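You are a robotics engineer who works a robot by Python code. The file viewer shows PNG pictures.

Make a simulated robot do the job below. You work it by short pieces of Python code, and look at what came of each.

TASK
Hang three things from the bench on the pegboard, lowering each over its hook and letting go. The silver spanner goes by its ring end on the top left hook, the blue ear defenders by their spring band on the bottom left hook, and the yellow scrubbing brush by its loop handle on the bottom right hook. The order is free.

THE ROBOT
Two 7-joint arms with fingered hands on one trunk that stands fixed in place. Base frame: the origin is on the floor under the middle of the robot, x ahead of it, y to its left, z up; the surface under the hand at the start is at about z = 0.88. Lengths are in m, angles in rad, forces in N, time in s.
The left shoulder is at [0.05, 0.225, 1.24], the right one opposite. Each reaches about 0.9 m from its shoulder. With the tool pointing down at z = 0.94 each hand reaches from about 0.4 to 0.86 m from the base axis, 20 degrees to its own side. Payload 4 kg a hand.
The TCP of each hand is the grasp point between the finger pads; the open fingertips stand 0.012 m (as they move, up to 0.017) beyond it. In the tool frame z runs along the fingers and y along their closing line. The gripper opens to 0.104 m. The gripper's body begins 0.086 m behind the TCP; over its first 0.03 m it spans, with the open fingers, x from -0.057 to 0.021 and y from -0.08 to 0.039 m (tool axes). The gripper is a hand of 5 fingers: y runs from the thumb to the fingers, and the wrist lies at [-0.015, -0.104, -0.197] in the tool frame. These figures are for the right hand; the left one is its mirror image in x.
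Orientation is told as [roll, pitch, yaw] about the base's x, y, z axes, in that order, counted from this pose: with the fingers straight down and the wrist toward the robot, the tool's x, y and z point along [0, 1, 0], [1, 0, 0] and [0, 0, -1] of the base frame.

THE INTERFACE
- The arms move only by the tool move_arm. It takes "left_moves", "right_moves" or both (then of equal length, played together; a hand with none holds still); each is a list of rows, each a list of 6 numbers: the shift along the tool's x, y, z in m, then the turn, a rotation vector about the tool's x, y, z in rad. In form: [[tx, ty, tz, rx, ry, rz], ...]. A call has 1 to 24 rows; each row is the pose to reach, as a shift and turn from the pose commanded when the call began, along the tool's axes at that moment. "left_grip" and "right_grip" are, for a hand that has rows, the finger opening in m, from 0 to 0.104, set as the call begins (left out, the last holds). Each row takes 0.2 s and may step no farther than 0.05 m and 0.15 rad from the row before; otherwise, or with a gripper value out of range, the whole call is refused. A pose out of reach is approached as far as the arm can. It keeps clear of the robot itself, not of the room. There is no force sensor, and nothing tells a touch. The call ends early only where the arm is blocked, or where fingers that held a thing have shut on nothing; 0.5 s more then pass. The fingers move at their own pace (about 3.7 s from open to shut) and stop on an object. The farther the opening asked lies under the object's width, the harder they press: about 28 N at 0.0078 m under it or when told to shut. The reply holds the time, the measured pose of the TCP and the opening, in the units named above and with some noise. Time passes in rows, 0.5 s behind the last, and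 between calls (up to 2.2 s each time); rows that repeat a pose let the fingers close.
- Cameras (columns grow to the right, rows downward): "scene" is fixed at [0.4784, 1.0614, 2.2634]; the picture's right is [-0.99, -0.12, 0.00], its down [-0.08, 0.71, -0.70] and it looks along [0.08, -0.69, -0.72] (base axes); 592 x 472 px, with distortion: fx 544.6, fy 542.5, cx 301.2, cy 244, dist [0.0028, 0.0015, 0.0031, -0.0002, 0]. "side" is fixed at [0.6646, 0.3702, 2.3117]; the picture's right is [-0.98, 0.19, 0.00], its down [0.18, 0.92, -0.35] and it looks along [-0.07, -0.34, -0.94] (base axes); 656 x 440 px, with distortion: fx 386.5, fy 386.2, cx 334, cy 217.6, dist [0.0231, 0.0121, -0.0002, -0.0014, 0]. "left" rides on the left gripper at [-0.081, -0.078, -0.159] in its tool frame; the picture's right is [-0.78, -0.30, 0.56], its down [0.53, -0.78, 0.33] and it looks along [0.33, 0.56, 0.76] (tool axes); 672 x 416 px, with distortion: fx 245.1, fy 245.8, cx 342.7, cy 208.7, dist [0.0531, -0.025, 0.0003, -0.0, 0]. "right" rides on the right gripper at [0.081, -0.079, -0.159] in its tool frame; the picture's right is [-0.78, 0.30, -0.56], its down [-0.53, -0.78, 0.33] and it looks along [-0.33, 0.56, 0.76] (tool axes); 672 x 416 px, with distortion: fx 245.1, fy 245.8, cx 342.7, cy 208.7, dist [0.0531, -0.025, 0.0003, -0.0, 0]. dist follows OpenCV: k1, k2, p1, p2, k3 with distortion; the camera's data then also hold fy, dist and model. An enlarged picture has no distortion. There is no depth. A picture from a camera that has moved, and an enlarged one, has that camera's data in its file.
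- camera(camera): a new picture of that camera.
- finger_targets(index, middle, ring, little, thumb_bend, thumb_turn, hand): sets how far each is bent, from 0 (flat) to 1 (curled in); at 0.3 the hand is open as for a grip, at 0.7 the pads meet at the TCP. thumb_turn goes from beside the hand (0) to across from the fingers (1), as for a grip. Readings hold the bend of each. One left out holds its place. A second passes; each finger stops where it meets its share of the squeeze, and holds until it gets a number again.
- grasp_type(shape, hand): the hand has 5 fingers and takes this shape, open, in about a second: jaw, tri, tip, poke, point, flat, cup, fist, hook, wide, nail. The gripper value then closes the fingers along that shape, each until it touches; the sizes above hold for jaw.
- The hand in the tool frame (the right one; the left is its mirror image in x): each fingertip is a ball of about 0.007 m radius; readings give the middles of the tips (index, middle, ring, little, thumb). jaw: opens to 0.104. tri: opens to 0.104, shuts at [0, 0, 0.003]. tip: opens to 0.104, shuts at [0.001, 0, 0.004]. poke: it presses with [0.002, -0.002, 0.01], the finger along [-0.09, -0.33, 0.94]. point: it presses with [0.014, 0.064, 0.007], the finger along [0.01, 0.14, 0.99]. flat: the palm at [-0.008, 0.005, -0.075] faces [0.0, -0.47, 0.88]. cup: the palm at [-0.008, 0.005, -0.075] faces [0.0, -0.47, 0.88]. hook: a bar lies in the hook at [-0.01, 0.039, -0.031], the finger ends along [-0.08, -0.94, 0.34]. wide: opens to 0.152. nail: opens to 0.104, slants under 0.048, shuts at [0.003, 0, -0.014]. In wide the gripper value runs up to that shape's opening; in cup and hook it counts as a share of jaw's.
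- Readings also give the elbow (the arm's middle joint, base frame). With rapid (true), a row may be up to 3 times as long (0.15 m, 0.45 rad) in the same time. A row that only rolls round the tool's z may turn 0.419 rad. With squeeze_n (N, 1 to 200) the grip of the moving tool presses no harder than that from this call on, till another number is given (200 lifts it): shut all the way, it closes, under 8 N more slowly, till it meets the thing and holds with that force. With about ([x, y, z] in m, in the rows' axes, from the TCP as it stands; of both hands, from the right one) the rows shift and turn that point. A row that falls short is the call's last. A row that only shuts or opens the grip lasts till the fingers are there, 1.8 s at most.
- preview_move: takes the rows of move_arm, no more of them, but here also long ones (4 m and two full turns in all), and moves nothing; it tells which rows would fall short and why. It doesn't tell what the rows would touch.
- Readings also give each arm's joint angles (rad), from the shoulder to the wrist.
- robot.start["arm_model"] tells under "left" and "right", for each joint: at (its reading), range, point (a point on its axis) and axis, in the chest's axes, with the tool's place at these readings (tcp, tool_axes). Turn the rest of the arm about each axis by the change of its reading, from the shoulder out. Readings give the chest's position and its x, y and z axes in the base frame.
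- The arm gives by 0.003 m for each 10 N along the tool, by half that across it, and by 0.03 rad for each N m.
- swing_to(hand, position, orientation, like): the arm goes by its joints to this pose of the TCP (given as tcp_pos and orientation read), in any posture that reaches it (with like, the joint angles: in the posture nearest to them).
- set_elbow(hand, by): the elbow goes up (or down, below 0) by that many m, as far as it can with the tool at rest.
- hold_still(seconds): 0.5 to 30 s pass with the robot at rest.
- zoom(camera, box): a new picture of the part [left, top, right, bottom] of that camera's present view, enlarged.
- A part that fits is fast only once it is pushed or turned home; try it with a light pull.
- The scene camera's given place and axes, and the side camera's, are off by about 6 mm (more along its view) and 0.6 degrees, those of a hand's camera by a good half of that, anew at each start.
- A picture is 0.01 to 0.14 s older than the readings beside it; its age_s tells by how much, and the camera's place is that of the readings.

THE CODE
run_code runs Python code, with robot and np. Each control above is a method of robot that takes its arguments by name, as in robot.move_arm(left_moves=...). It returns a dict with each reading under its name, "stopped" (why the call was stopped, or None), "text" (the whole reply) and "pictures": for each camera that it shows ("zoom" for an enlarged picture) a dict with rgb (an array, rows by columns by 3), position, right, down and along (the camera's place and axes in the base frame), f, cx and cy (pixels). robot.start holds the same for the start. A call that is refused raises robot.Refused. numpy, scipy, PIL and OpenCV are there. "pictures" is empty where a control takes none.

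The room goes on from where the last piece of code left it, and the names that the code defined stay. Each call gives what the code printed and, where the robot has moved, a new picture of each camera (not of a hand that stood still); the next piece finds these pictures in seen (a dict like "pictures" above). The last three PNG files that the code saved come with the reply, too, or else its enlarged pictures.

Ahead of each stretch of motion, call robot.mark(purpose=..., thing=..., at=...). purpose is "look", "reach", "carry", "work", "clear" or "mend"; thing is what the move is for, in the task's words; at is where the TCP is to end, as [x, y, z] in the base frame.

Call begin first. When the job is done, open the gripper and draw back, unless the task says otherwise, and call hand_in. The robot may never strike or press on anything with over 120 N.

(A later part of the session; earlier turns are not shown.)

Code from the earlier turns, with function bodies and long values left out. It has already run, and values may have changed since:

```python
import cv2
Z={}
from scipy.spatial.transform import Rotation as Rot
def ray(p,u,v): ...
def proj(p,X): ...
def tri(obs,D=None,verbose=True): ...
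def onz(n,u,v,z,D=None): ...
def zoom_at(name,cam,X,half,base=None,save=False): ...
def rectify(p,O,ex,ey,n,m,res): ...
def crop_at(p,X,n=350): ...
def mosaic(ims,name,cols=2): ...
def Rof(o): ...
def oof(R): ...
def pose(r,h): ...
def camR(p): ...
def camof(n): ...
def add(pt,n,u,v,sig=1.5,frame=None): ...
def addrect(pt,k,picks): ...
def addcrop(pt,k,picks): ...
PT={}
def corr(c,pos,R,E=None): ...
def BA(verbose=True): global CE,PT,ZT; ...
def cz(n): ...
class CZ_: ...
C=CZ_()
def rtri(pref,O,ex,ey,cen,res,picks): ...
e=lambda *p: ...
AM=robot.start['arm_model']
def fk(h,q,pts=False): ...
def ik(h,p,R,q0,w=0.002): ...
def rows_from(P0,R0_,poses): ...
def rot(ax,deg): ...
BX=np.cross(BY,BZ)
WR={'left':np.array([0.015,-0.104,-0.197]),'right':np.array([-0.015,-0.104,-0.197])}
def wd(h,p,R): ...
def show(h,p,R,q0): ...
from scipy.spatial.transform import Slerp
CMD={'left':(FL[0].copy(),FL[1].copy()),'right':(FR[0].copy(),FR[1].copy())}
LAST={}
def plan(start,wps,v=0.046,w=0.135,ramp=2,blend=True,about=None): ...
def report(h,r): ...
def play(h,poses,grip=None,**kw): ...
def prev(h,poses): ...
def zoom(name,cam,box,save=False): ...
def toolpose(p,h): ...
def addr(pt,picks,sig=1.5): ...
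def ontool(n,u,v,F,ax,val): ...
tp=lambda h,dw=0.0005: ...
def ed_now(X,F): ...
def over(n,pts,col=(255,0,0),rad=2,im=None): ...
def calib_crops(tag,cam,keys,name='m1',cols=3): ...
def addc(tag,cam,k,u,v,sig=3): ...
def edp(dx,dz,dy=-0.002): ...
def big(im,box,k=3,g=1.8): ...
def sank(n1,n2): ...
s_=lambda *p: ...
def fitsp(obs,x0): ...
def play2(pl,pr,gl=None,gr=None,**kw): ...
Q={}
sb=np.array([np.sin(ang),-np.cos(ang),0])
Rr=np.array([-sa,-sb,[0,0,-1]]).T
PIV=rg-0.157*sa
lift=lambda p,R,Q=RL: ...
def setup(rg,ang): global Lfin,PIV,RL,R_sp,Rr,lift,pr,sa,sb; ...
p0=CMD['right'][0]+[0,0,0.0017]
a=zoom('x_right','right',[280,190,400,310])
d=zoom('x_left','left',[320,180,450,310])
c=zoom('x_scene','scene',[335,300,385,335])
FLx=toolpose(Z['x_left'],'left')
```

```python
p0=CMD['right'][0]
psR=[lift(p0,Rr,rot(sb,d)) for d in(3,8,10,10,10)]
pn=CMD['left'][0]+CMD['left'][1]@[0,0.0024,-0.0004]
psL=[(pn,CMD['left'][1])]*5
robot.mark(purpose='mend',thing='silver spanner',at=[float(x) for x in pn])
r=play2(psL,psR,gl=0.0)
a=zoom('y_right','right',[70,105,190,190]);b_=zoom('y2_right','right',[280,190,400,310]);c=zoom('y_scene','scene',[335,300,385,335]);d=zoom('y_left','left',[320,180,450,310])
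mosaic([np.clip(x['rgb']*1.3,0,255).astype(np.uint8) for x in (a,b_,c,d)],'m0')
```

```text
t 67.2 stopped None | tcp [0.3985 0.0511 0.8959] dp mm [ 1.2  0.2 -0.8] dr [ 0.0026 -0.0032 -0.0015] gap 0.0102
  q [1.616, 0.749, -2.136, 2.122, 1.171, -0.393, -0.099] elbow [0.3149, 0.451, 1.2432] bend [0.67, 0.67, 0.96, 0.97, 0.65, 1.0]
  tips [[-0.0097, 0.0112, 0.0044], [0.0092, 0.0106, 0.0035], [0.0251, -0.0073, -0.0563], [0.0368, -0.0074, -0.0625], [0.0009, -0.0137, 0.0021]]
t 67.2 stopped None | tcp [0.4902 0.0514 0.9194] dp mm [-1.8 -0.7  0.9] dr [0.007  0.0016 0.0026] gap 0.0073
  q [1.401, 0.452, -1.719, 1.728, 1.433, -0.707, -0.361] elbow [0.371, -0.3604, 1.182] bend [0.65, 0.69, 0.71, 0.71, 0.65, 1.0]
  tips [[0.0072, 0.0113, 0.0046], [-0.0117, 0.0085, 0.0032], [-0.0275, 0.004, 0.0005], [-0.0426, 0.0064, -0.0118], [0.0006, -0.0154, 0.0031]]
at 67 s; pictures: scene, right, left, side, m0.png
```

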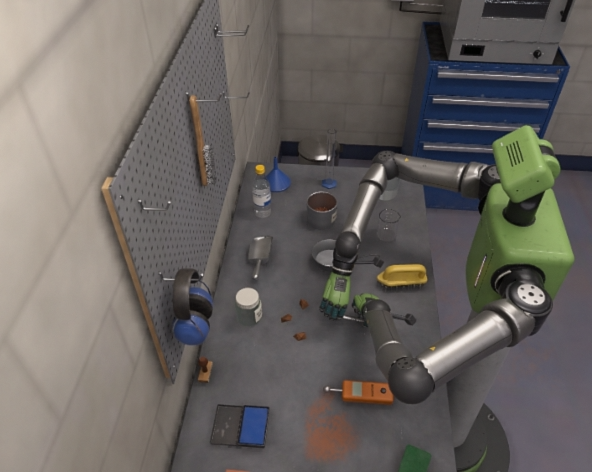

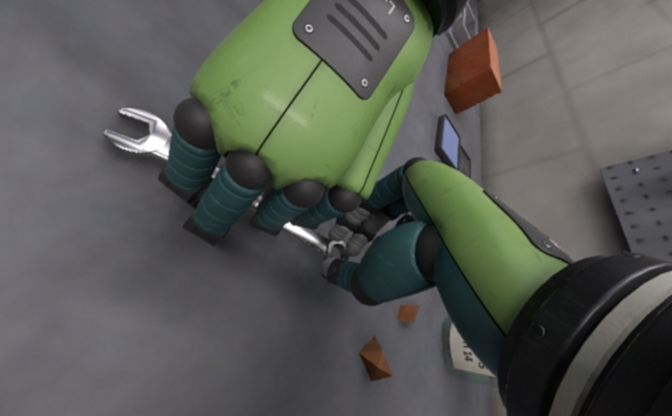

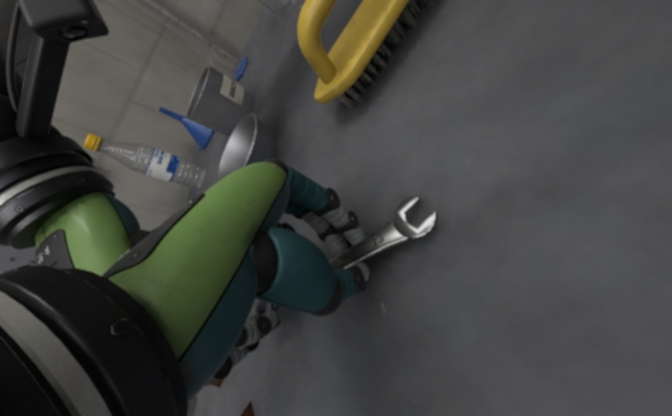

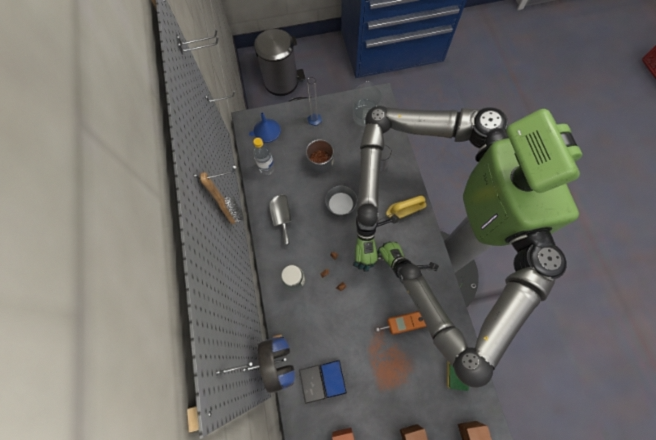

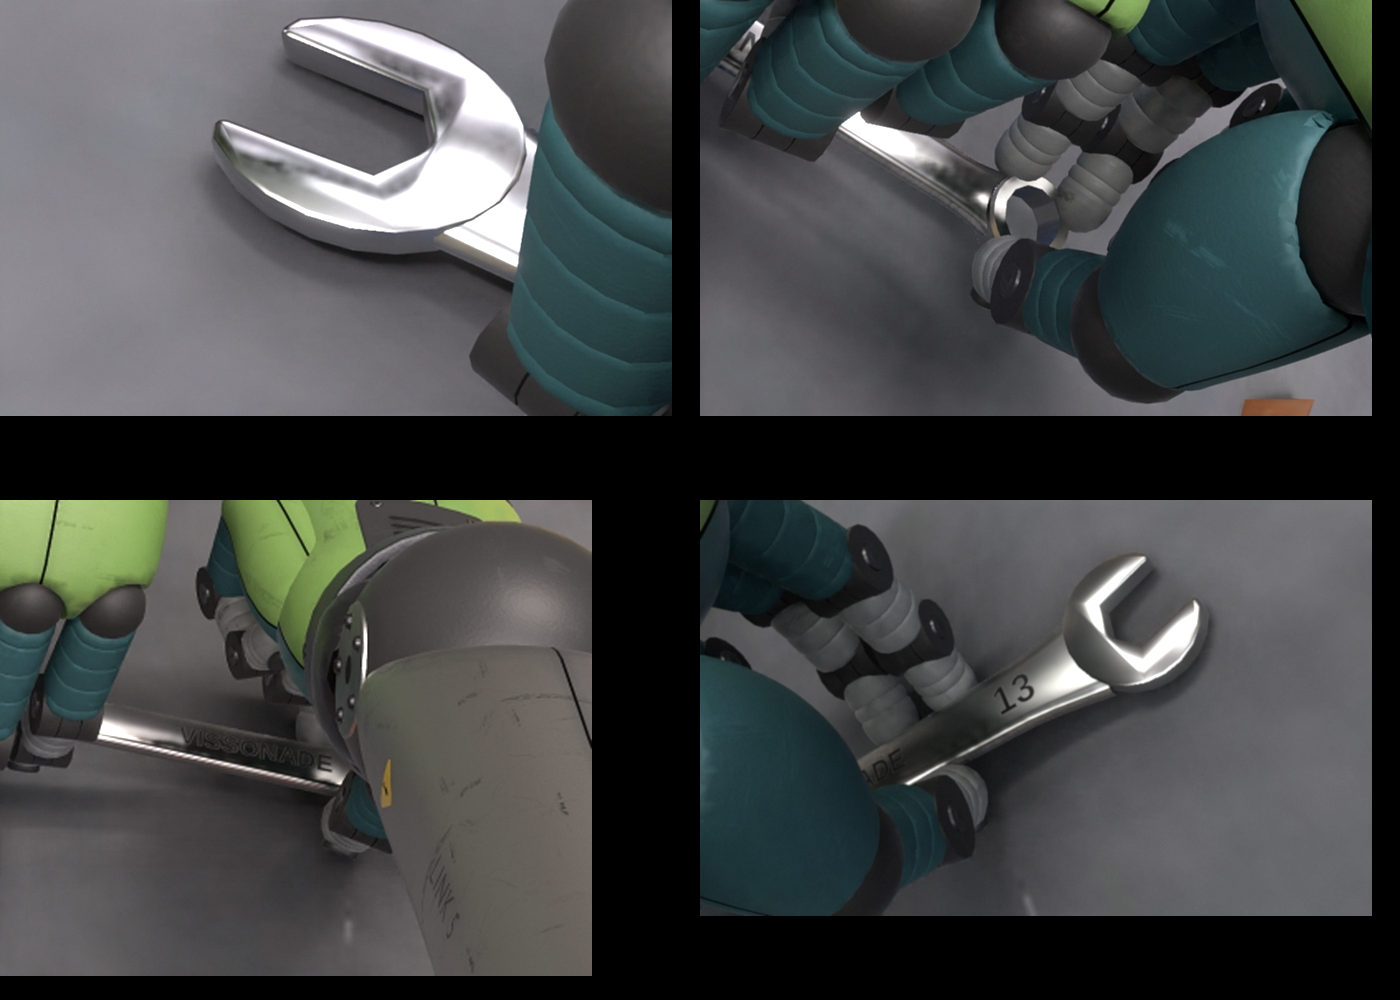

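```python
FLq=toolpose(Z['y_left'],'left');print(FLq[0],CMD['left'][0])
for k,o in {'j1':[('y_right',221,123),('y_left',445,57)],'j2':[('y_right',285,32),('y_left',496,101)],'c1':[('y_right',374,175),('y_left',400,105)],'c2':[('y_right',424,87),('y_left',445,158)],'E':[('y_scene',324,263),('y_left',196,259)]}.items():
    Q[k]=tri(o,C);print('   ',k,FLq[1].T@(Q[k]-FLq[0]))
obs=[('j1','y_right',221,123,5),('j2','y_right',285,32,5),('j1','y_left',445,57,2),('j2','y_left',496,101,2),('13','y_left',315,193,2),('E','y_left',196,259,2),('E','y_scene',324,263,3),('V','y_scene',189,238,3),('ring','y2_right',329,214,5)]
ps_,Rs_=fitsp(obs,np.r_[0.497,0.057,0.912,0,-0.17,0.0])
print(ps_,np.degrees(Rot.from_matrix(Rs_).as_euler('xyz')))
for L in(0,0.088,0.097,0.106): print(L,ps_+Rs_@[-L,0,-0.0006],FLq[1].T@(ps_+Rs_@[-L,0,-0.0006]-FLq[0]))
Fq=toolpose(Z['y_left'],'left')
def circ(im,n,X,r,col=(0,255,0)):
    p=C[n];u,v=proj(p,X);d=np.linalg.norm(X-p['position']);cv2.circle(im,(int(u*8),int(v*8)),int(8*p['f']*r/((X-p['position'])@p['along'])),col,1,cv2.LINE_AA,3)
zoom('y3_left','left',[315,220,395,300]);im=np.clip(Z['y3_left']['rgb']*1.8,0,255).astype(np.uint8)
im2=np.clip(Z['y_scene']['rgb']*1.5,0,255).astype(np.uint8)
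for t,rad in(([-0.0087,0.011,0.004],0.007),([0.009,0.0106,0.0038],0.007),([0.0003,-0.0137,0.0026],0.0075)):
    circ(im,'y3_left',Fq[0]+Fq[1]@t,rad);circ(im2,'y_scene',Fq[0]+Fq[1]@t,rad)
mosaic([im,im2],'m0')
```

```text
[0.4    0.0523 0.897 ] [0.3973 0.0509 0.8967]
[0.3366 0.039  0.8847] res mm [0.7 0.7]
    j1 [-0.0646  0.0129  0.0015]
[0.3326 0.0535 0.8829] res mm [0.9 0.9]
    j2 [-0.0688 -0.0017  0.0019]
[0.3497 0.0434 0.8871] res mm [0.7 0.7]
    c1 [-0.0513  0.0086  0.0013]
[0.3463 0.0581 0.8848] res mm [1.8 1.8]
    c2 [-0.0549 -0.0063  0.0022]
[0.4074 0.0522 0.8995] res mm [0.3 0.3]
    E [ 0.0078  0.0002 -0.0011]
res [ 3.   0.3  3.1 -0.4 -0.3 -0.5  0.3 -1.2  0.7 -0.3  2.6 -0.6 -0.1  0.1 -0.9 -0.6  2.1 -0.1] sd [0.0004 0.0009 0.0017 0.0688 0.0123 0.0099]
[0.493  0.0517 0.9108] [-2.7343 -9.8049 -0.009 ]
0 [0.4931 0.0517 0.9102] [0.0939 0.0011 0.0037]
0.088 [0.4064 0.0517 0.8952] [0.0059 0.0006 0.003 ]
0.097 [0.3975 0.0517 0.8937] [-0.0031  0.0005  0.0029]
0.106 [0.3886 0.0517 0.8921] [-0.0121  0.0004  0.0028]
at 67 s; pictures: m0.png
```

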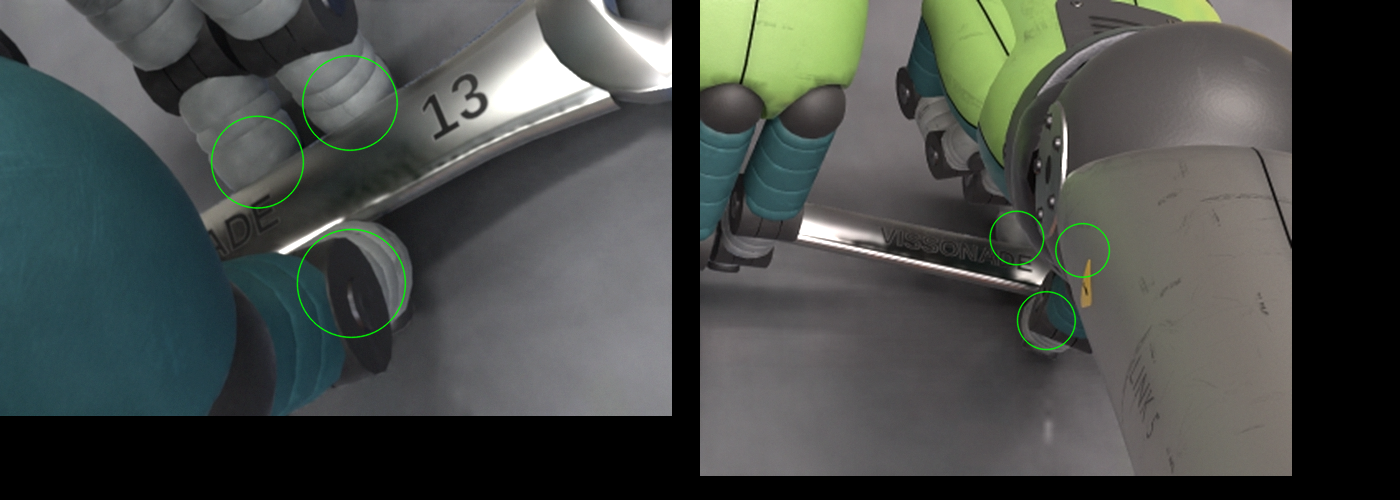

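```python
p0,R0r=CMD['right'];pl0,Rl0=CMD['left']
up=-R0r[:,2]
psR=[(p0,R0r),(p0,R0r),(p0+0.002*up,R0r)]+plan((p0+0.002*up,R0r),[(p0+[0.002,0,0.03],rot(sb,-4)@R0r),(p0+[0.02,-0.05,0.075],rot(sb,-10)@R0r)],v=0.02,w=0.05,ramp=1)
n=len(psR)
psL=[(pl0,Rl0)]*(n-4)+[(pl0+[0,0,d],Rl0) for d in(0.004,0.01,0.016,0.02)]
robot.mark(purpose='clear',thing='silver spanner',at=[float(x) for x in psR[-1][0]])
r=play2(psL,psR,gr=0.055)
b_=zoom('z_side','side',[345,225,425,285]);c=zoom('z_scene','scene',[320,285,390,335]);d=zoom('z_left','left',[320,180,450,310]);a=zoom('z_right','right',[120,70,360,240])
mosaic([np.clip(x['rgb']*1.3,0,255).astype(np.uint8) for x in (a,b_,c,d)],'m0')
```

```text
t 70.9 stopped None | tcp [0.3979 0.0504 0.9172] dp mm [ 0.6 -0.5  0.5] dr [ 0.0026 -0.0032 -0.0015] gap 0.0001
  q [1.669, 0.759, -2.133, 2.152, 1.23, -0.41, -0.115] elbow [0.314, 0.4534, 1.2554] bend [0.71, 0.72, 1.0, 1.0, 0.71, 1.0]
  tips [[-0.0077, 0.0043, 0.0041], [0.0087, 0.002, 0.0018], [0.0254, -0.0045, -0.066], [0.0374, -0.0054, -0.0712], [-0.0013, -0.003, -0.0001]]
t 70.9 stopped None | tcp [0.5125 0.0039 0.9955] dp mm [0.5 1.8 2. ] dr [-0.002  -0.002   0.0046] gap 0.054
  q [1.478, 0.534, -1.58, 1.63, 1.834, -0.962, -0.604] elbow [0.3579, -0.3869, 1.2104] bend [0.49, 0.49, 0.49, 0.48, 0.5, 1.0]
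  tips [[0.0067, 0.0358, 0.0038], [-0.0108, 0.0338, 0.0032], [-0.0287, 0.0354, -0.0003], [-0.0432, 0.0375, -0.0114], [0.0004, -0.0359, 0.0031]]
at 71 s; pictures: scene, right, left, side, m0.png
```

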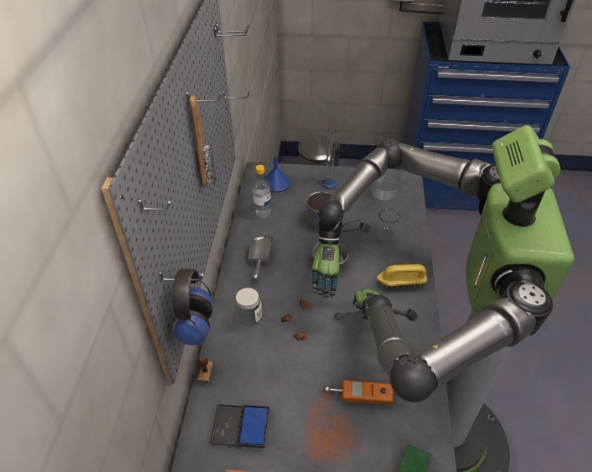

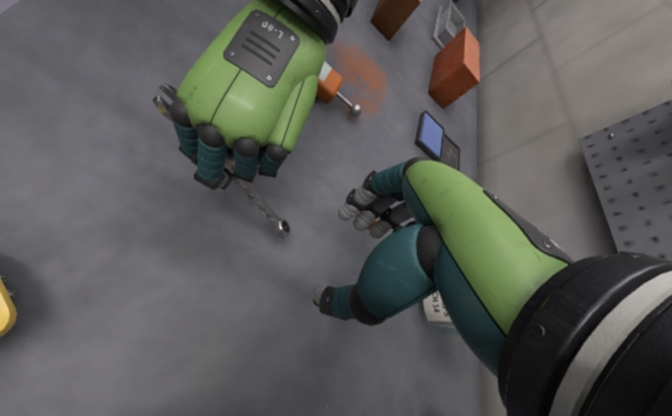

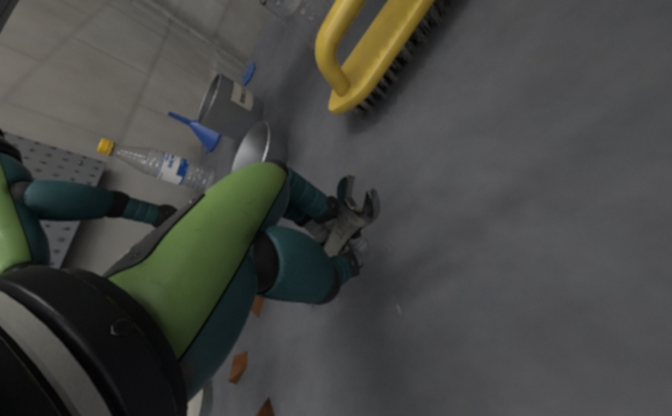

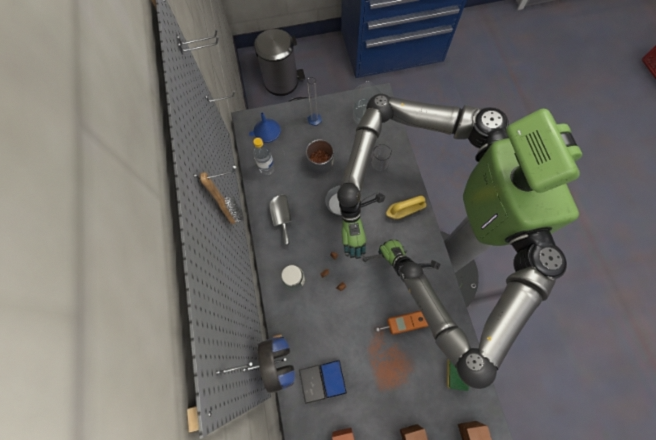

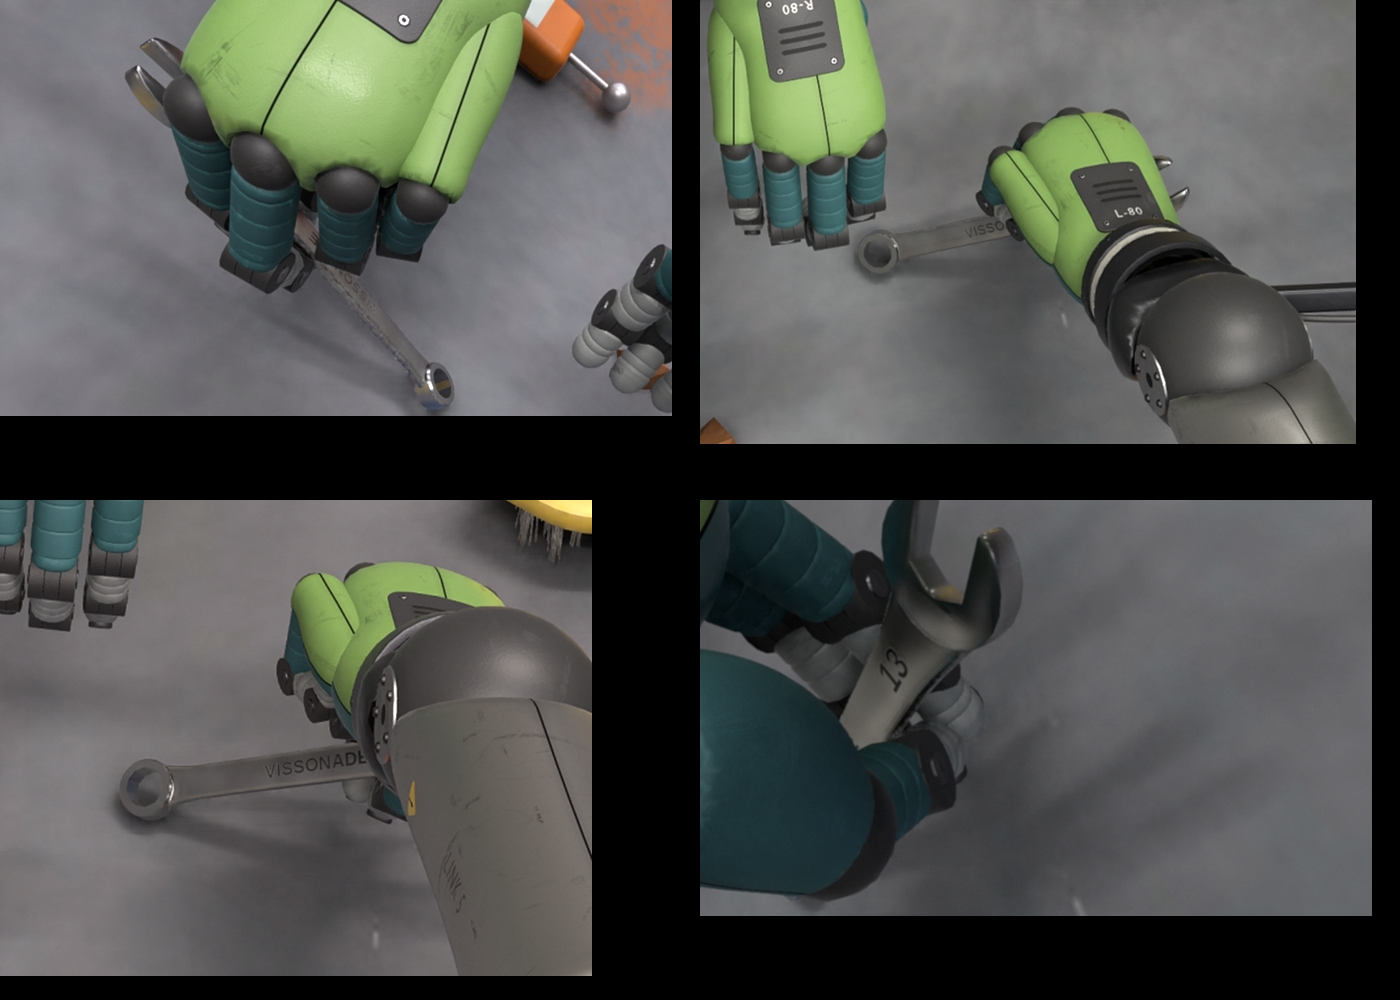

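```python
b_=zoom('A_side','side',[350,230,420,280]);c=zoom('A_scene','scene',[325,290,390,335]);d=zoom('A_left','left',[290,165,430,295]);a=zoom('A_right','right',[130,70,330,245])
mosaic([np.clip(x['rgb']*1.4,0,255).astype(np.uint8) for x in (a,b_,c,d)],'m0')
a=zoom('A2_scene','scene',[440,180,592,330]);b_=zoom('A2_side','side',[440,120,590,260])
mosaic([x['rgb'] for x in (a,b_)],'m1')
```

```text
at 71 s; pictures: m0.png, m1.png
```

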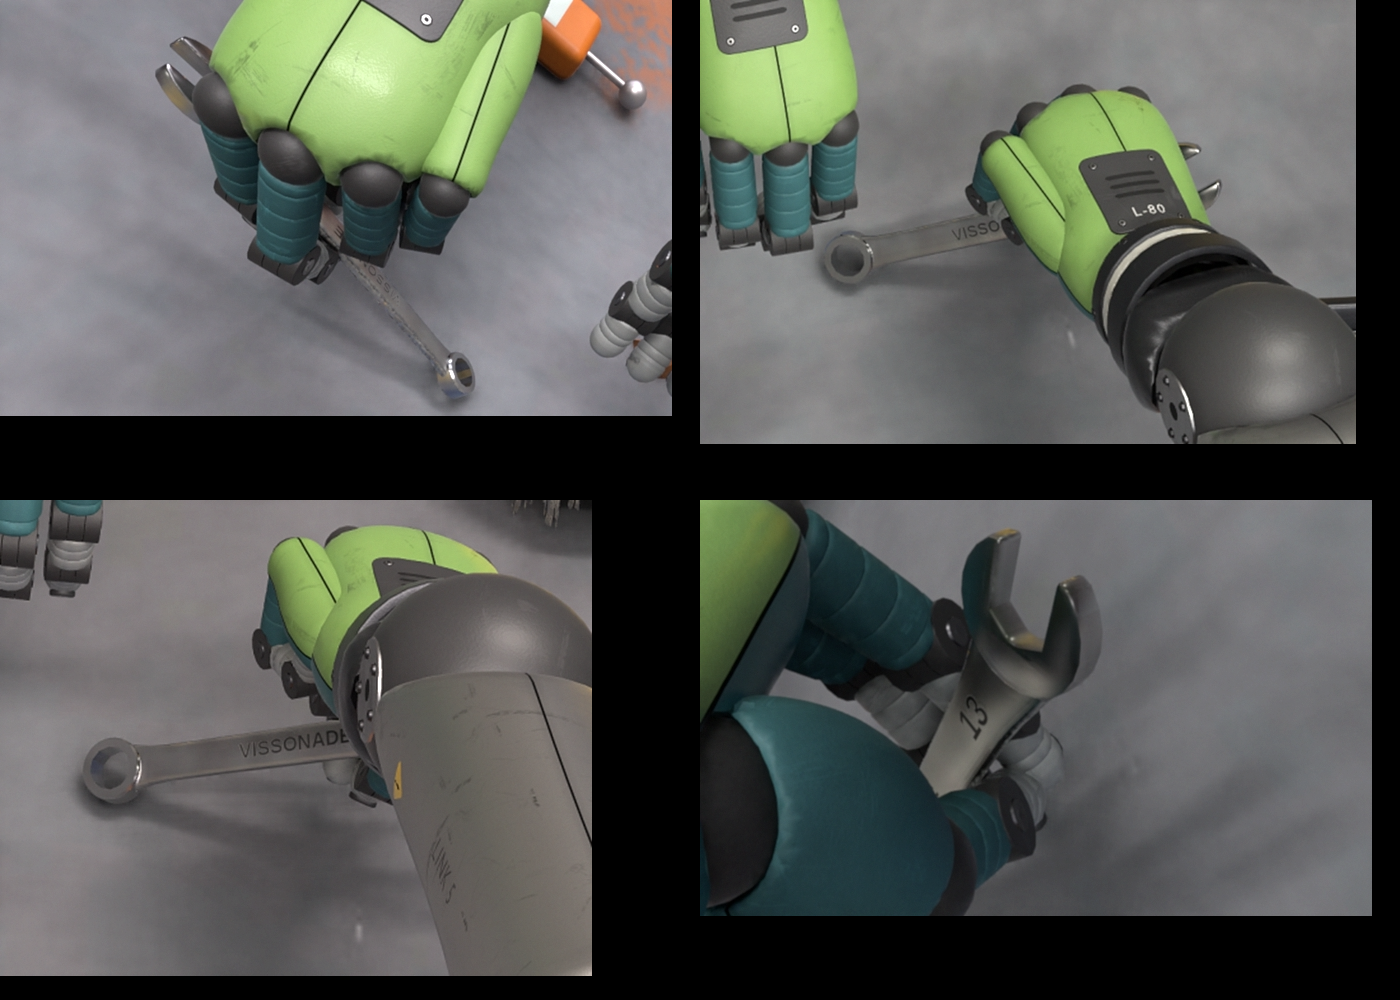

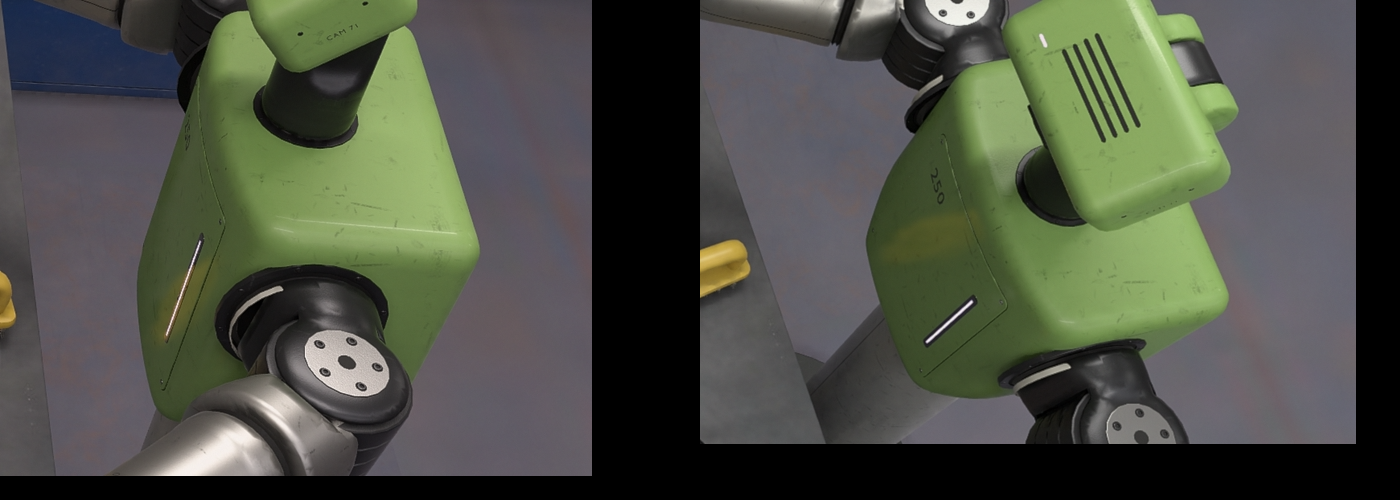

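```python
obs=[('ring','A_scene',110,267,1.5),('ring','A_side',147,258,1.5),('ring','A_right',464,372,2),('V','A_scene',246,251,2),('E','A_scene',343,236,2),('V','A_side',257,235,2),('13','A_left',274,218,3),('j1','A_left',301,34,5),('j2','A_left',361,84,5),('j1','A_right',168,66,2),('j2','A_right',183,38,2),('j1','A_side',496,146,2),('j2','A_side',517,182,2)]
ps_,Rs_=fitsp(obs,np.r_[0.49,0.05,0.888,0,0.4,0.0])
print(ps_,np.degrees(Rot.from_matrix(Rs_).as_euler('xyz')))
FLq=toolpose(Z['A_left'],'left')
for L in(0,0.08,0.088,0.097,0.106,0.138,0.16): print(L,ps_+Rs_@[-L,0,-0.0006],FLq[1].T@(ps_+Rs_@[-L,0,-0.0006]-FLq[0]))
tri([('A2_scene',221,221),('A2_side',303,306)],C);tri([('A2_scene',163,382),('A2_side',222,379)],C)
```

```text
res [-0.6  0.4 -0.4  0.6 -1.4 -0.4 -0.5 -0.5  1.  -0.7  0.  -0.6  0.1 -0.5 -0.1  0.8 -0.2  0.2 -0.4  0.1 -0.1 -0.2  0.3  1.7 -0.2  0. ] sd [0.0004 0.0006 0.0008 0.0576 0.0066 0.014 ]
[0.484  0.0402 0.8886] [-21.5847  27.622   -5.0022]
0 [0.4837 0.04   0.8881] [0.0777 0.0096 0.0434]
0.08 [0.4131 0.0462 0.9252] [ 0.0149  0.0054 -0.006 ]
0.088 [0.4061 0.0468 0.9289] [ 0.0086  0.005  -0.011 ]
0.097 [0.3981 0.0475 0.9331] [ 0.0016  0.0045 -0.0165]
0.106 [0.3902 0.0482 0.9372] [-0.0055  0.0041 -0.0221]
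0.138 [0.3619 0.0506 0.9521] [-0.0306  0.0024 -0.0419]
0.16 [0.3425 0.0523 0.9623] [-0.0479  0.0013 -0.0555]
[0.1175 0.0872 1.2873] res mm [0.7 0.7]
[0.1201 0.0937 1.0906] res mm [2.4 2.4]
at 71 s; pictures: none, as the robot has not moved
```

```python
def handmodel(h,g,shape='tri'):
    y=g/2+0.007;S=[]
    def cap(nm,a,b,r):
        a=np.array(a);b=np.array(b)
        for s in np.linspace(0,1,max(2,int(np.linalg.norm(b-a)/0.006))): S.append((nm,a+(b-a)*s,r))
    def fing(nm,m,p,d,t): cap(nm,m,p,0.0095);cap(nm,p,d,0.009);cap(nm+'_tip',d,t,0.008)
    fing('idx',(0.011,0.029,-0.079),(0.009,0.027+0.3*y,-0.035),(0.008,0.013+0.7*y,-0.012),(0.008,y,0.005))
    fing('mid',(-0.011,0.032,-0.077),(-0.011,0.032+0.48*y,-0.033),(-0.01,0.015+0.8*y,-0.01),(-0.009,y,0.005))
    if shape=='tri':
        fing('rng',(-0.031,0.027,-0.079),(-0.028,0.022,-0.035),(-0.026,-0.002,-0.04),(-0.025,-0.007,-0.057))
        fing('lit',(-0.048,0.012,-0.072),(-0.044,0.015,-0.033),(-0.039,-0.006,-0.045),(-0.036,-0.007,-0.063))
    else:
        fing('rng',(-0.031,0.027,-0.079),(-0.03,0.03+0.48*y,-0.036),(-0.029,0.015+0.8*y,-0.014),(-0.028,y,0.001))
        fing('lit',(-0.048,0.012,-0.072),(-0.048,0.028+0.2*y,-0.045),(-0.045,0.015+0.6*y,-0.027),(-0.043,y,-0.012))
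    cap('th',(0.005,-0.031,-0.09),(0.002,-0.039,-0.05),0.016);cap('th',(0.002,-0.039,-0.05),(0,-0.017-0.7*y,-0.017),0.0095);cap('th_tip',(0,-0.017-0.7*y,-0.017),(0,-y,0.004),0.0085)
    for x0,m in((0.008,(0.008,0.022,-0.086)),(-0.015,(-0.015,0.025,-0.086)),(-0.038,(-0.044,0.008,-0.082))): cap('palm',(x0,-0.045,-0.122),m,0.015)
    cap('wrist',(-0.015,-0.065,-0.145),(-0.015,-0.104,-0.197),0.043)
    cap('cam',(0.085,-0.086,-0.168),(0.086,-0.087,-0.169),0.024);cap('cam',(0.085,-0.086,-0.168),(0.0,-0.08,-0.165),0.01)
    P=np.array([s[1] for s in S]);P[:,0]*=(1 if h=='right' else -1)
    return [s[0] for s in S],P,np.array([s[2] for s in S])
def hh(FLp,gl,FRp,gr,sl='tri',sr='tri'):
    a=handmodel('left',gl,sl);b=handmodel('right',gr,sr)
    A=FLp[0]+a[1]@FLp[1].T;B=FRp[0]+b[1]@FRp[1].T
    D=np.linalg.norm(A[:,None]-B[None],axis=2)-a[2][:,None]-b[2][None];i,j=np.unravel_index(D.argmin(),D.shape)
    return round(D[i,j]*1000,1),a[0][i],b[0][j]
def segd(P,a,b):
    a=np.array(a);b=np.array(b);t=np.clip((P-a)@(b-a)/((b-a)@(b-a)),0,1);return np.linalg.norm(P-a-t[:,None]*(b-a),axis=1)
def cyl(P,c,r,top): return np.hypot(np.maximum(np.hypot(P[:,0]-c[0],P[:,1]-c[1])-r,0),np.maximum(P[:,2]-top,0))
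ENV={'table':lambda P:P[:,2]-ZT,'trunk':lambda P:np.hypot(np.maximum(P[:,0]-0.122,0),np.maximum(np.abs(P[:,1])-0.14,0)),
'brush':lambda P:segd(P,[0.325,-0.118,0.95],[0.225,-0.133,0.95])-0.014,'beaker':lambda P:cyl(P,(0.335,-0.347),0.042,0.975),'jug':lambda P:cyl(P,(0.347,-0.586),0.075,1.02),
'bowl':lambda P:cyl(P,(0.53,-0.205),0.066,0.925),'tin':lambda P:cyl(P,(0.565,-0.41),0.06,1.0),'meter':lambda P:segd(P,[0.33,0.295,0.895],[0.49,0.298,0.895])-0.03,'board':lambda P:(PT['sTL']-P)@BX,'bottle':lambda P:cyl(P,(0.795,-0.41),0.035,1.1)}
def he(h,F,g,shape='tri',skip=(),k=3):
    a=handmodel(h,g,shape);A=F[0]+a[1]@F[1].T;out=[]
    for n,f in ENV.items():
        if n in skip: continue
        d=f(A)-a[2];out.append((round(d.min()*1000),n,a[0][d.argmin()]))
    return sorted(out)[:k]
SP=(ps_,Rs_)
MIDB=np.array([0.0087,0.002,0.002])
mb=FLq[0]+FLq[1]@MIDB
for dyaw in(0,20,35):
    Qz=rot([0,0,1],dyaw);Rs2=Qz@Rs_;Rl=Rs2@np.diag([1,-1,-1])@rot([0,1,0],-3)
    mb2=ps_+Qz@(mb-ps_);Fl=(mb2-Rl@MIDB,Rl);ps2=ps_+0.004*Rs2[:,0]
    print('dyaw',dyaw,'left',Fl[0],oof(Rl),he('left',Fl,0));show('left',*Fl,LAST['left']['left_joint angles'])
    for psi in(45,60,75,90):
      for mis in(0,15):
        d,n=Rs2[:,0],Rs2[:,2];lat=Rs2[:,1]
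        z=np.sin(np.radians(psi))*d+np.cos(np.radians(psi))*lat
        Rq=np.array([np.cross(n,z),n,z]).T;Rq=rot(lat,mis)@Rq
        Fr=(ps2+Rs2@[-0.138,0,-0.001]-Rq@[0,0,0.0035],Rq)
        print(' ',psi,mis,'wrist',np.round(Fr[0]+Rq@WR['right'],3),hh(Fl,0,Fr,0.028),hh(Fl,0,Fr,0.005),he('right',Fr,0.028))
```

```text
dyaw 0 left [0.4019 0.0525 0.9213] [-0.5649 -0.332  -1.4767] [(28, 'table', 'mid_tip'), (93, 'meter', 'wrist'), (154, 'brush', 'idx')]
[ 1.11  0.76 -1.51  1.62  2.39 -1.03 -0.98] err 0.0001 elbow [0.2909 0.4504 1.1214] wd 0.499
  45 0 wrist [ 0.215 -0.117  0.975] (np.float64(15.4), 'idx', 'mid_tip') (np.float64(14.0), 'idx', 'mid_tip') [(-26, 'brush', 'wrist'), (23, 'trunk', 'cam'), (45, 'table', 'th_tip')]
  45 15 wrist [ 0.213 -0.103  1.016] (np.float64(10.0), 'idx', 'mid_tip') (np.float64(11.7), 'idx', 'mid_tip') [(16, 'brush', 'wrist'), (32, 'trunk', 'cam'), (48, 'table', 'th_tip')]
  60 0 wrist [ 0.181 -0.078  0.978] (np.float64(16.6), 'idx', 'mid_tip') (np.float64(15.4), 'idx', 'mid_tip') [(10, 'trunk', 'cam'), (19, 'brush', 'wrist'), (45, 'table', 'th_tip')]
  60 15 wrist [ 0.183 -0.061  1.026] (np.float64(11.1), 'idx', 'mid_tip') (np.float64(13.1), 'idx', 'mid_tip') [(18, 'trunk', 'wrist'), (48, 'table', 'th_tip'), (55, 'brush', 'wrist')]
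  75 0 wrist [ 0.156 -0.032  0.974] (np.float64(18.3), 'idx', 'mid_tip') (np.float64(17.4), 'idx', 'mid_tip') [(-9, 'trunk', 'wrist'), (45, 'table', 'th_tip'), (64, 'brush', 'wrist')]
  75 15 wrist [ 0.162 -0.013  1.027] (np.float64(12.9), 'idx', 'mid_tip') (np.float64(15.0), 'idx', 'mid_tip') [(-3, 'trunk', 'wrist'), (48, 'table', 'th_tip'), (93, 'brush', 'wrist')]
  90 0 wrist [0.142 0.017 0.962] (np.float64(20.4), 'idx', 'mid_tip') (np.float64(19.6), 'idx', 'mid_tip') [(-23, 'trunk', 'wrist'), (27, 'table', 'cam'), (105, 'brush', 'wrist')]
  90 15 wrist [0.15  0.037 1.017] (np.float64(15.0), 'idx', 'mid_tip') (np.float64(17.2), 'idx', 'mid_tip') [(-15, 'trunk', 'wrist'), (48, 'table', 'th_tip'), (120, 'brush', 'lit')]
dyaw 20 left [0.4026 0.0237 0.9213] [-0.5649 -0.332  -1.1276] [(28, 'table', 'mid_tip'), (94, 'meter', 'wrist'), (130, 'brush', 'idx_tip')]
[ 1.05  0.85 -1.51  1.84  2.23 -0.61 -0.69] err 0.0001 elbow [0.2638 0.4747 1.1181] wd 0.444
  45 0 wrist [ 0.285 -0.2    0.975] (np.float64(15.4), 'idx', 'mid_tip') (np.float64(14.0), 'idx', 'mid_tip') [(-22, 'brush', 'wrist'), (45, 'table', 'th_tip'), (63, 'trunk', 'cam')]
  45 15 wrist [ 0.278 -0.187  1.016] (np.float64(10.0), 'idx', 'mid_tip') (np.float64(11.7), 'idx', 'mid_tip') [(0, 'brush', 'wrist'), (48, 'table', 'th_tip'), (66, 'trunk', 'cam')]
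  60 0 wrist [ 0.239 -0.174  0.978] (np.float64(16.6), 'idx', 'mid_tip') (np.float64(15.4), 'idx', 'mid_tip') [(-26, 'brush', 'wrist'), (35, 'trunk', 'cam'), (45, 'table', 'th_tip')]
  60 15 wrist [ 0.236 -0.158  1.026] (np.float64(11.1), 'idx', 'mid_tip') (np.float64(13.1), 'idx', 'mid_tip') [(9, 'brush', 'wrist'), (38, 'trunk', 'cam'), (48, 'table', 'th_tip')]
  75 0 wrist [ 0.2   -0.14   0.974] (np.float64(18.3), 'idx', 'mid_tip') (np.float64(17.4), 'idx', 'mid_tip') [(-29, 'brush', 'wrist'), (18, 'trunk', 'cam'), (45, 'table', 'th_tip')]
  75 15 wrist [ 0.2   -0.12   1.027] (np.float64(12.9), 'idx', 'mid_tip') (np.float64(15.0), 'idx', 'mid_tip') [(20, 'brush', 'wrist'), (21, 'trunk', 'cam'), (48, 'table', 'th_tip')]
  90 0 wrist [ 0.17  -0.098  0.962] (np.float64(20.4), 'idx', 'mid_tip') (np.float64(19.6), 'idx', 'mid_tip') [(2, 'brush', 'wrist'), (5, 'trunk', 'wrist'), (27, 'table', 'cam')]
  90 15 wrist [ 0.171 -0.077  1.017] (np.float64(15.0), 'idx', 'mid_tip') (np.float64(17.2), 'idx', 'mid_tip') [(6, 'trunk', 'wrist'), (39, 'brush', 'wrist'), (48, 'table', 'th_tip')]
dyaw 35 left [0.4097 0.0032 0.9213] [-0.5649 -0.332  -0.8658] [(28, 'table', 'mid_tip'), (102, 'meter', 'wrist'), (118, 'brush', 'idx_tip')]
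[ 1.16  0.87 -1.71  1.98  1.87 -0.22 -0.2 ] err 0.0001 elbow [0.2706 0.4791 1.1416] wd 0.408
  45 0 wrist [ 0.354 -0.243  0.975] (np.float64(15.4), 'idx', 'mid_tip') (np.float64(14.0), 'idx', 'mid_tip') [(13, 'brush', 'th'), (21, 'beaker', 'wrist'), (45, 'table', 'th_tip')]
  45 15 wrist [ 0.344 -0.233  1.016] (np.float64(10.0), 'idx', 'mid_tip') (np.float64(11.7), 'idx', 'mid_tip') [(21, 'brush', 'th'), (40, 'beaker', 'wrist'), (48, 'table', 'th_tip')]
  60 0 wrist [ 0.303 -0.23   0.978] (np.float64(16.6), 'idx', 'mid_tip') (np.float64(15.4), 'idx', 'mid_tip') [(-4, 'brush', 'cam'), (36, 'beaker', 'wrist'), (45, 'table', 'th_tip')]
  60 15 wrist [ 0.296 -0.215  1.026] (np.float64(11.1), 'idx', 'mid_tip') (np.float64(13.1), 'idx', 'mid_tip') [(18, 'brush', 'th'), (48, 'table', 'th_tip'), (66, 'beaker', 'wrist')]
  75 0 wrist [ 0.256 -0.207  0.974] (np.float64(18.3), 'idx', 'mid_tip') (np.float64(17.4), 'idx', 'mid_tip') [(-15, 'brush', 'wrist'), (45, 'table', 'th_tip'), (50, 'trunk', 'cam')]
  75 15 wrist [ 0.251 -0.188  1.027] (np.float64(12.9), 'idx', 'mid_tip') (np.float64(15.0), 'idx', 'mid_tip') [(10, 'brush', 'wrist'), (48, 'table', 'th_tip'), (48, 'trunk', 'cam')]
  90 0 wrist [ 0.217 -0.175  0.962] (np.float64(20.4), 'idx', 'mid_tip') (np.float64(19.6), 'idx', 'mid_tip') [(-37, 'brush', 'wrist'), (27, 'table', 'cam'), (33, 'trunk', 'cam')]
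  90 15 wrist [ 0.212 -0.154  1.017] (np.float64(15.0), 'idx', 'mid_tip') (np.float64(17.2), 'idx', 'mid_tip') [(3, 'brush', 'wrist'), (30, 'trunk', 'cam'), (48, 'table', 'th_tip')]
at 71 s; pictures: none, as the robot has not moved
```

```python
Rs2=rot(Rs_[:,1]*[1,1,0],3)@Rs_
Rl=Rs2@np.diag([1,-1,-1])@rot([0,1,0],-1)@rot([1,0,0],-2)
mbC=CMD['left'][0]+CMD['left'][1]@MIDB
Fl=(mbC+0.0046*np.array([0.46,0,0.88])-Rl@MIDB,Rl)
def rgrip(ps2,Rs2,L=0.136,psi=50,mis=14):
    d,lat,n=Rs2.T
    z=np.sin(np.radians(psi))*d+np.cos(np.radians(psi))*lat
    Rq=rot(lat,mis)@np.array([np.cross(n,z),n,z]).T
    return (ps2+Rs2@[-L,0,-0.001]-Rq@[0,0,0.0035],Rq)
Fr=rgrip(ps_+[0.004,0,0],Rs2);Fpre=(Fr[0]-0.05*Rs2[:,1],Fr[1])
print(Fr[0],Fr[0]+Fr[1]@WR['right'],hh(Fl,0,Fr,0.03),he('right',Fr,0.03))
psR=plan(CMD['right'],[(np.array([0.45,-0.045,1.0]),Slerp([0,1],Rot.from_matrix([CMD['right'][1],Fr[1]]))(0.45).as_matrix()),Fpre],v=0.025,w=0.11,ramp=2)
psL=[CMD['left']]*3+plan(CMD['left'],[Fl],v=0.01,w=0.085,ramp=2,about=MIDB)
n=max(len(psR),len(psL));print(len(psR),len(psL))
q=LAST['right']['right_joint angles']
for i in range(n):
    a=psL[min(i,len(psL)-1)];b=psR[min(i,len(psR)-1)]
    print(i,hh(a,0,b,max(0.03,0.1-0.005*i)),he('right',b,max(0.03,0.1-0.005*i)))
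    if i%3==2:q=show('right',*b,q)
prev('right',psR);prev('left',psL)
```

```text
[0.3693 0.049  0.9595] [ 0.2112 -0.0901  1.0338] (np.float64(7.1), 'idx', 'mid_tip') [(36, 'trunk', 'cam'), (38, 'brush', 'wrist'), (55, 'table', 'th_tip')]
14 15
0 (np.float64(50.8), 'palm', 'idx') [(95, 'bowl', 'th_tip'), (102, 'table', 'th_tip'), (173, 'brush', 'th_tip')]
1 (np.float64(46.6), 'palm', 'idx') [(91, 'bowl', 'th_tip'), (101, 'table', 'th_tip'), (161, 'brush', 'th_tip')]
2 (np.float64(42.1), 'lit', 'idx_tip') [(87, 'bowl', 'th_tip'), (100, 'table', 'th_tip'), (143, 'brush', 'th_tip')]
[ 1.44  0.73 -1.58  1.86  1.71 -0.77 -0.4 ] err 0.0000 elbow [ 0.3217 -0.4437  1.2043] wd 0.439
3 (np.float64(38.8), 'lit', 'idx_tip') [(87, 'bowl', 'th_tip'), (98, 'table', 'th_tip'), (128, 'brush', 'th_tip')]
4 (np.float64(37.6), 'lit', 'idx_tip') [(90, 'bowl', 'th_tip'), (96, 'table', 'th_tip'), (113, 'brush', 'th_tip')]
5 (np.float64(35.3), 'rng', 'idx_tip') [(94, 'table', 'th_tip'), (96, 'bowl', 'th_tip'), (99, 'brush', 'th')]
[ 1.25  0.94 -1.48  2.14  1.24 -0.57  0.08] err 0.0000 elbow [ 0.2608 -0.4967  1.1717] wd 0.362
6 (np.float64(31.5), 'rng', 'idx_tip') [(86, 'brush', 'th'), (93, 'table', 'th_tip'), (105, 'bowl', 'th_tip')]
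7 (np.float64(31.1), 'rng', 'idx_tip') [(75, 'brush', 'th'), (90, 'table', 'th_tip'), (116, 'bowl', 'th_tip')]
8 (np.float64(28.7), 'mid', 'idx_tip') [(65, 'brush', 'th'), (86, 'table', 'th_tip'), (112, 'trunk', 'cam')]
[ 0.73  0.97 -1.11  2.36  0.54 -0.62  0.64] err 0.0001 elbow [ 0.198  -0.504   1.0878] wd 0.298
9 (np.float64(26.9), 'mid', 'idx_tip') [(57, 'brush', 'th'), (82, 'table', 'th_tip'), (93, 'trunk', 'cam')]
10 (np.float64(25.6), 'idx', 'idx_tip') [(52, 'brush', 'th'), (75, 'trunk', 'cam'), (78, 'table', 'th_tip')]
11 (np.float64(20.4), 'idx', 'idx_tip') [(45, 'brush', 'wrist'), (58, 'trunk', 'cam'), (73, 'table', 'th_tip')]
[ 0.2   0.75 -0.89  2.46 -0.11 -0.75  0.9 ] err 0.0000 elbow [ 0.1148 -0.4528  0.9815] wd 0.266
12 (np.float64(19.8), 'idx', 'idx_tip') [(37, 'brush', 'wrist'), (47, 'trunk', 'cam'), (70, 'table', 'th_tip')]
13 (np.float64(21.0), 'idx', 'idx_tip') [(34, 'brush', 'wrist'), (41, 'trunk', 'cam'), (69, 'table', 'th_tip')]
14 (np.float64(22.7), 'idx', 'idx_tip') [(34, 'brush', 'wrist'), (41, 'trunk', 'cam'), (71, 'table', 'th_tip')]
[ 0.05  0.64 -0.88  2.46 -0.33 -0.76  0.94] err 0.0000 elbow [ 0.0773 -0.4203  0.9501] wd 0.267
14 rows; every row is in reach
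right fingertips at the last pose, as now bent (base frame): [[0.397, 0.02, 0.997], [0.405, 0.005, 0.994], [0.414, -0.01, 0.993], [0.418, -0.027, 1.001], [0.351, -0.007, 0.95]]
15 rows; every row is in reach
left fingertips at the last pose, as now bent (base frame): [[0.394, 0.048, 0.929], [0.408, 0.048, 0.92], [0.456, 0.077, 0.963], [0.469, 0.079, 0.96], [0.4, 0.054, 0.925]]
at 71 s; pictures: scene, side
```

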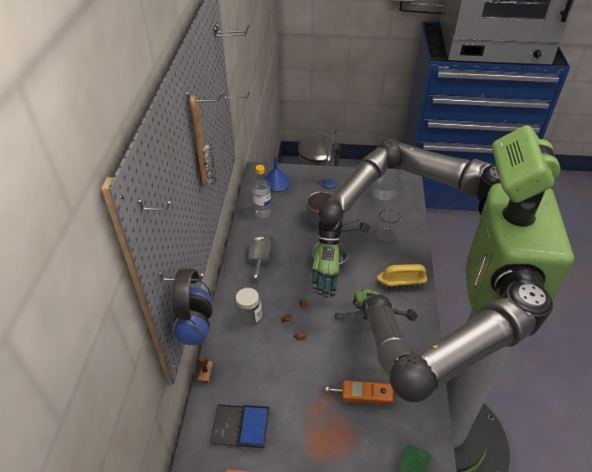

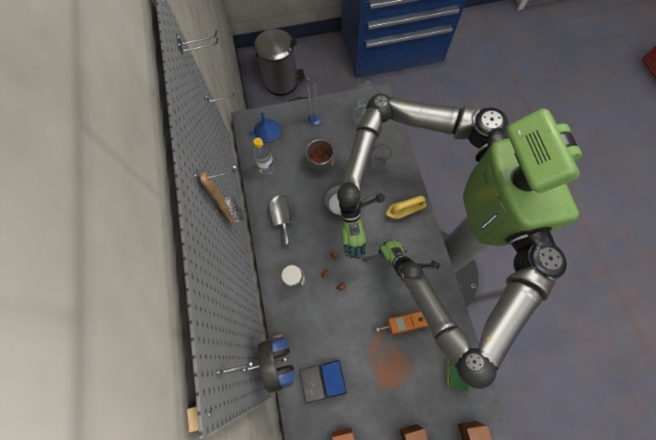

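```python
def armcheck(h,poses,q=None,verbose=False):
    q=np.array(LAST[h][h+'_joint angles'] if q is None else q);worst={};qs=[]
    for p,R in poses:
        q,e=ik(h,p,R,q);qs.append(q);P=fk(h,q,True)[2]
        if e>0.001: print('ik err',e)
        pts=np.vstack([np.linspace(P[2],P[3],8),np.linspace(P[3],P[5],12)]);rad=np.r_[[0.055]*8,np.linspace(0.058,0.043,12)]
        for n,f in ENV.items():
            d=(f(pts)-rad).min();worst[n]=min(worst.get(n,9),d)
    qs=np.array(qs);rg_=np.array(AM[h]['range'])
    print(h,'arm clearance',sorted((round(v*1000),k) for k,v in worst.items())[:4],'q end',np.round(q,2),'limit margin',np.round(np.minimum(qs-rg_[:,0],rg_[:,1]-qs).min(0),2),'max step',np.round(np.abs(np.diff(qs,axis=0)).max(),2) if len(qs)>1 else 0,'elbow',P[3])
    if verbose: print(np.round(qs,2))
    return q
armcheck('right',psR+[Fr]);armcheck('left',psL)
robot.mark(purpose='mend',thing='silver spanner',at=[float(x) for x in Fr[0]])
r=robot.grasp_type(shape='tri',hand='right');report('right',r)
r=play2(psL,psR,gr=0.028)
b_=zoom('B_side','side',[350,225,430,285]);c=zoom('B_scene','scene',[325,275,410,340]);d=zoom('B_left','left',[300,165,480,320]);a=zoom('B_right','right',[250,120,450,320])
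mosaic([np.clip(x['rgb']*1.4,0,255).astype(np.uint8) for x in (a,b_,c,d)],'m0')
```

```text
right arm clearance [(0, 'table'), (15, 'brush'), (22, 'trunk'), (61, 'jug')] q end [ 0.17  0.54 -1.09  2.37 -0.5  -0.85  1.07] limit margin [1.32 0.94 0.97 0.05 1.04 1.08 1.89] max step 0.26 elbow [ 0.1115 -0.3905  0.9372]
left arm clearance [(85, 'meter'), (102, 'trunk'), (112, 'table'), (272, 'brush')] q end [ 1.21  0.77 -1.66  1.62  2.56 -0.96 -1.07] limit margin [1.29 1.16 0.42 0.36 0.31 1.04 1.93] max step 0.23 elbow [0.2976 0.454  1.1443]
t 71.8 stopped None | tcp [0.5124 0.0039 0.9954] dp mm [0.4 1.8 1.9] dr [-0.002  -0.002   0.0046] gap 0.1025
  q [1.478, 0.532, -1.58, 1.63, 1.834, -0.962, -0.602] elbow [0.3579, -0.3869, 1.2104] bend [0.33, 0.31, 0.94, 0.93, 0.33, 0.97]
  tips [[0.0082, 0.0546, 0.0039], [-0.0089, 0.0586, 0.0048], [-0.0251, -0.0072, -0.0537], [-0.0358, -0.0097, -0.0573], [-0.0008, -0.0589, 0.0019]]
t 75.3 stopped None | tcp [0.4021 0.0501 0.9258] dp mm [ 0.4 -2.1  0. ] dr [-0.0029  0.003   0.0048] gap 0.0001
  q [1.192, 0.77, -1.639, 1.625, 2.539, -0.963, -1.059] elbow [0.2947, 0.4556, 1.1412] bend [0.71, 0.72, 1.0, 1.0, 0.71, 1.0]
  tips [[-0.0076, 0.0036, 0.0039], [0.0083, 0.0004, 0.0014], [0.0254, -0.0045, -0.066], [0.0374, -0.0054, -0.0712], [-0.0013, -0.003, -0.0001]]
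t 75.3 stopped None | tcp [0.3763 0.0016 0.9761] dp mm [ 1.7 -0.4  0.3] dr [-0.0033  0.0052 -0.0022] gap 0.0282
  q [0.278, 0.749, -1.114, 2.456, -0.459, -0.848, 1.222] elbow [0.1324, -0.4488, 0.9867] bend [0.59, 0.59, 0.95, 0.96, 0.59, 1.0]
  tips [[0.0093, 0.0207, 0.004], [-0.0088, 0.021, 0.0041], [-0.025, -0.007, -0.0554], [-0.0361, -0.0091, -0.0619], [0.0003, -0.0225, 0.0031]]
at 75 s; pictures: scene, right, left, side, m0.png
```

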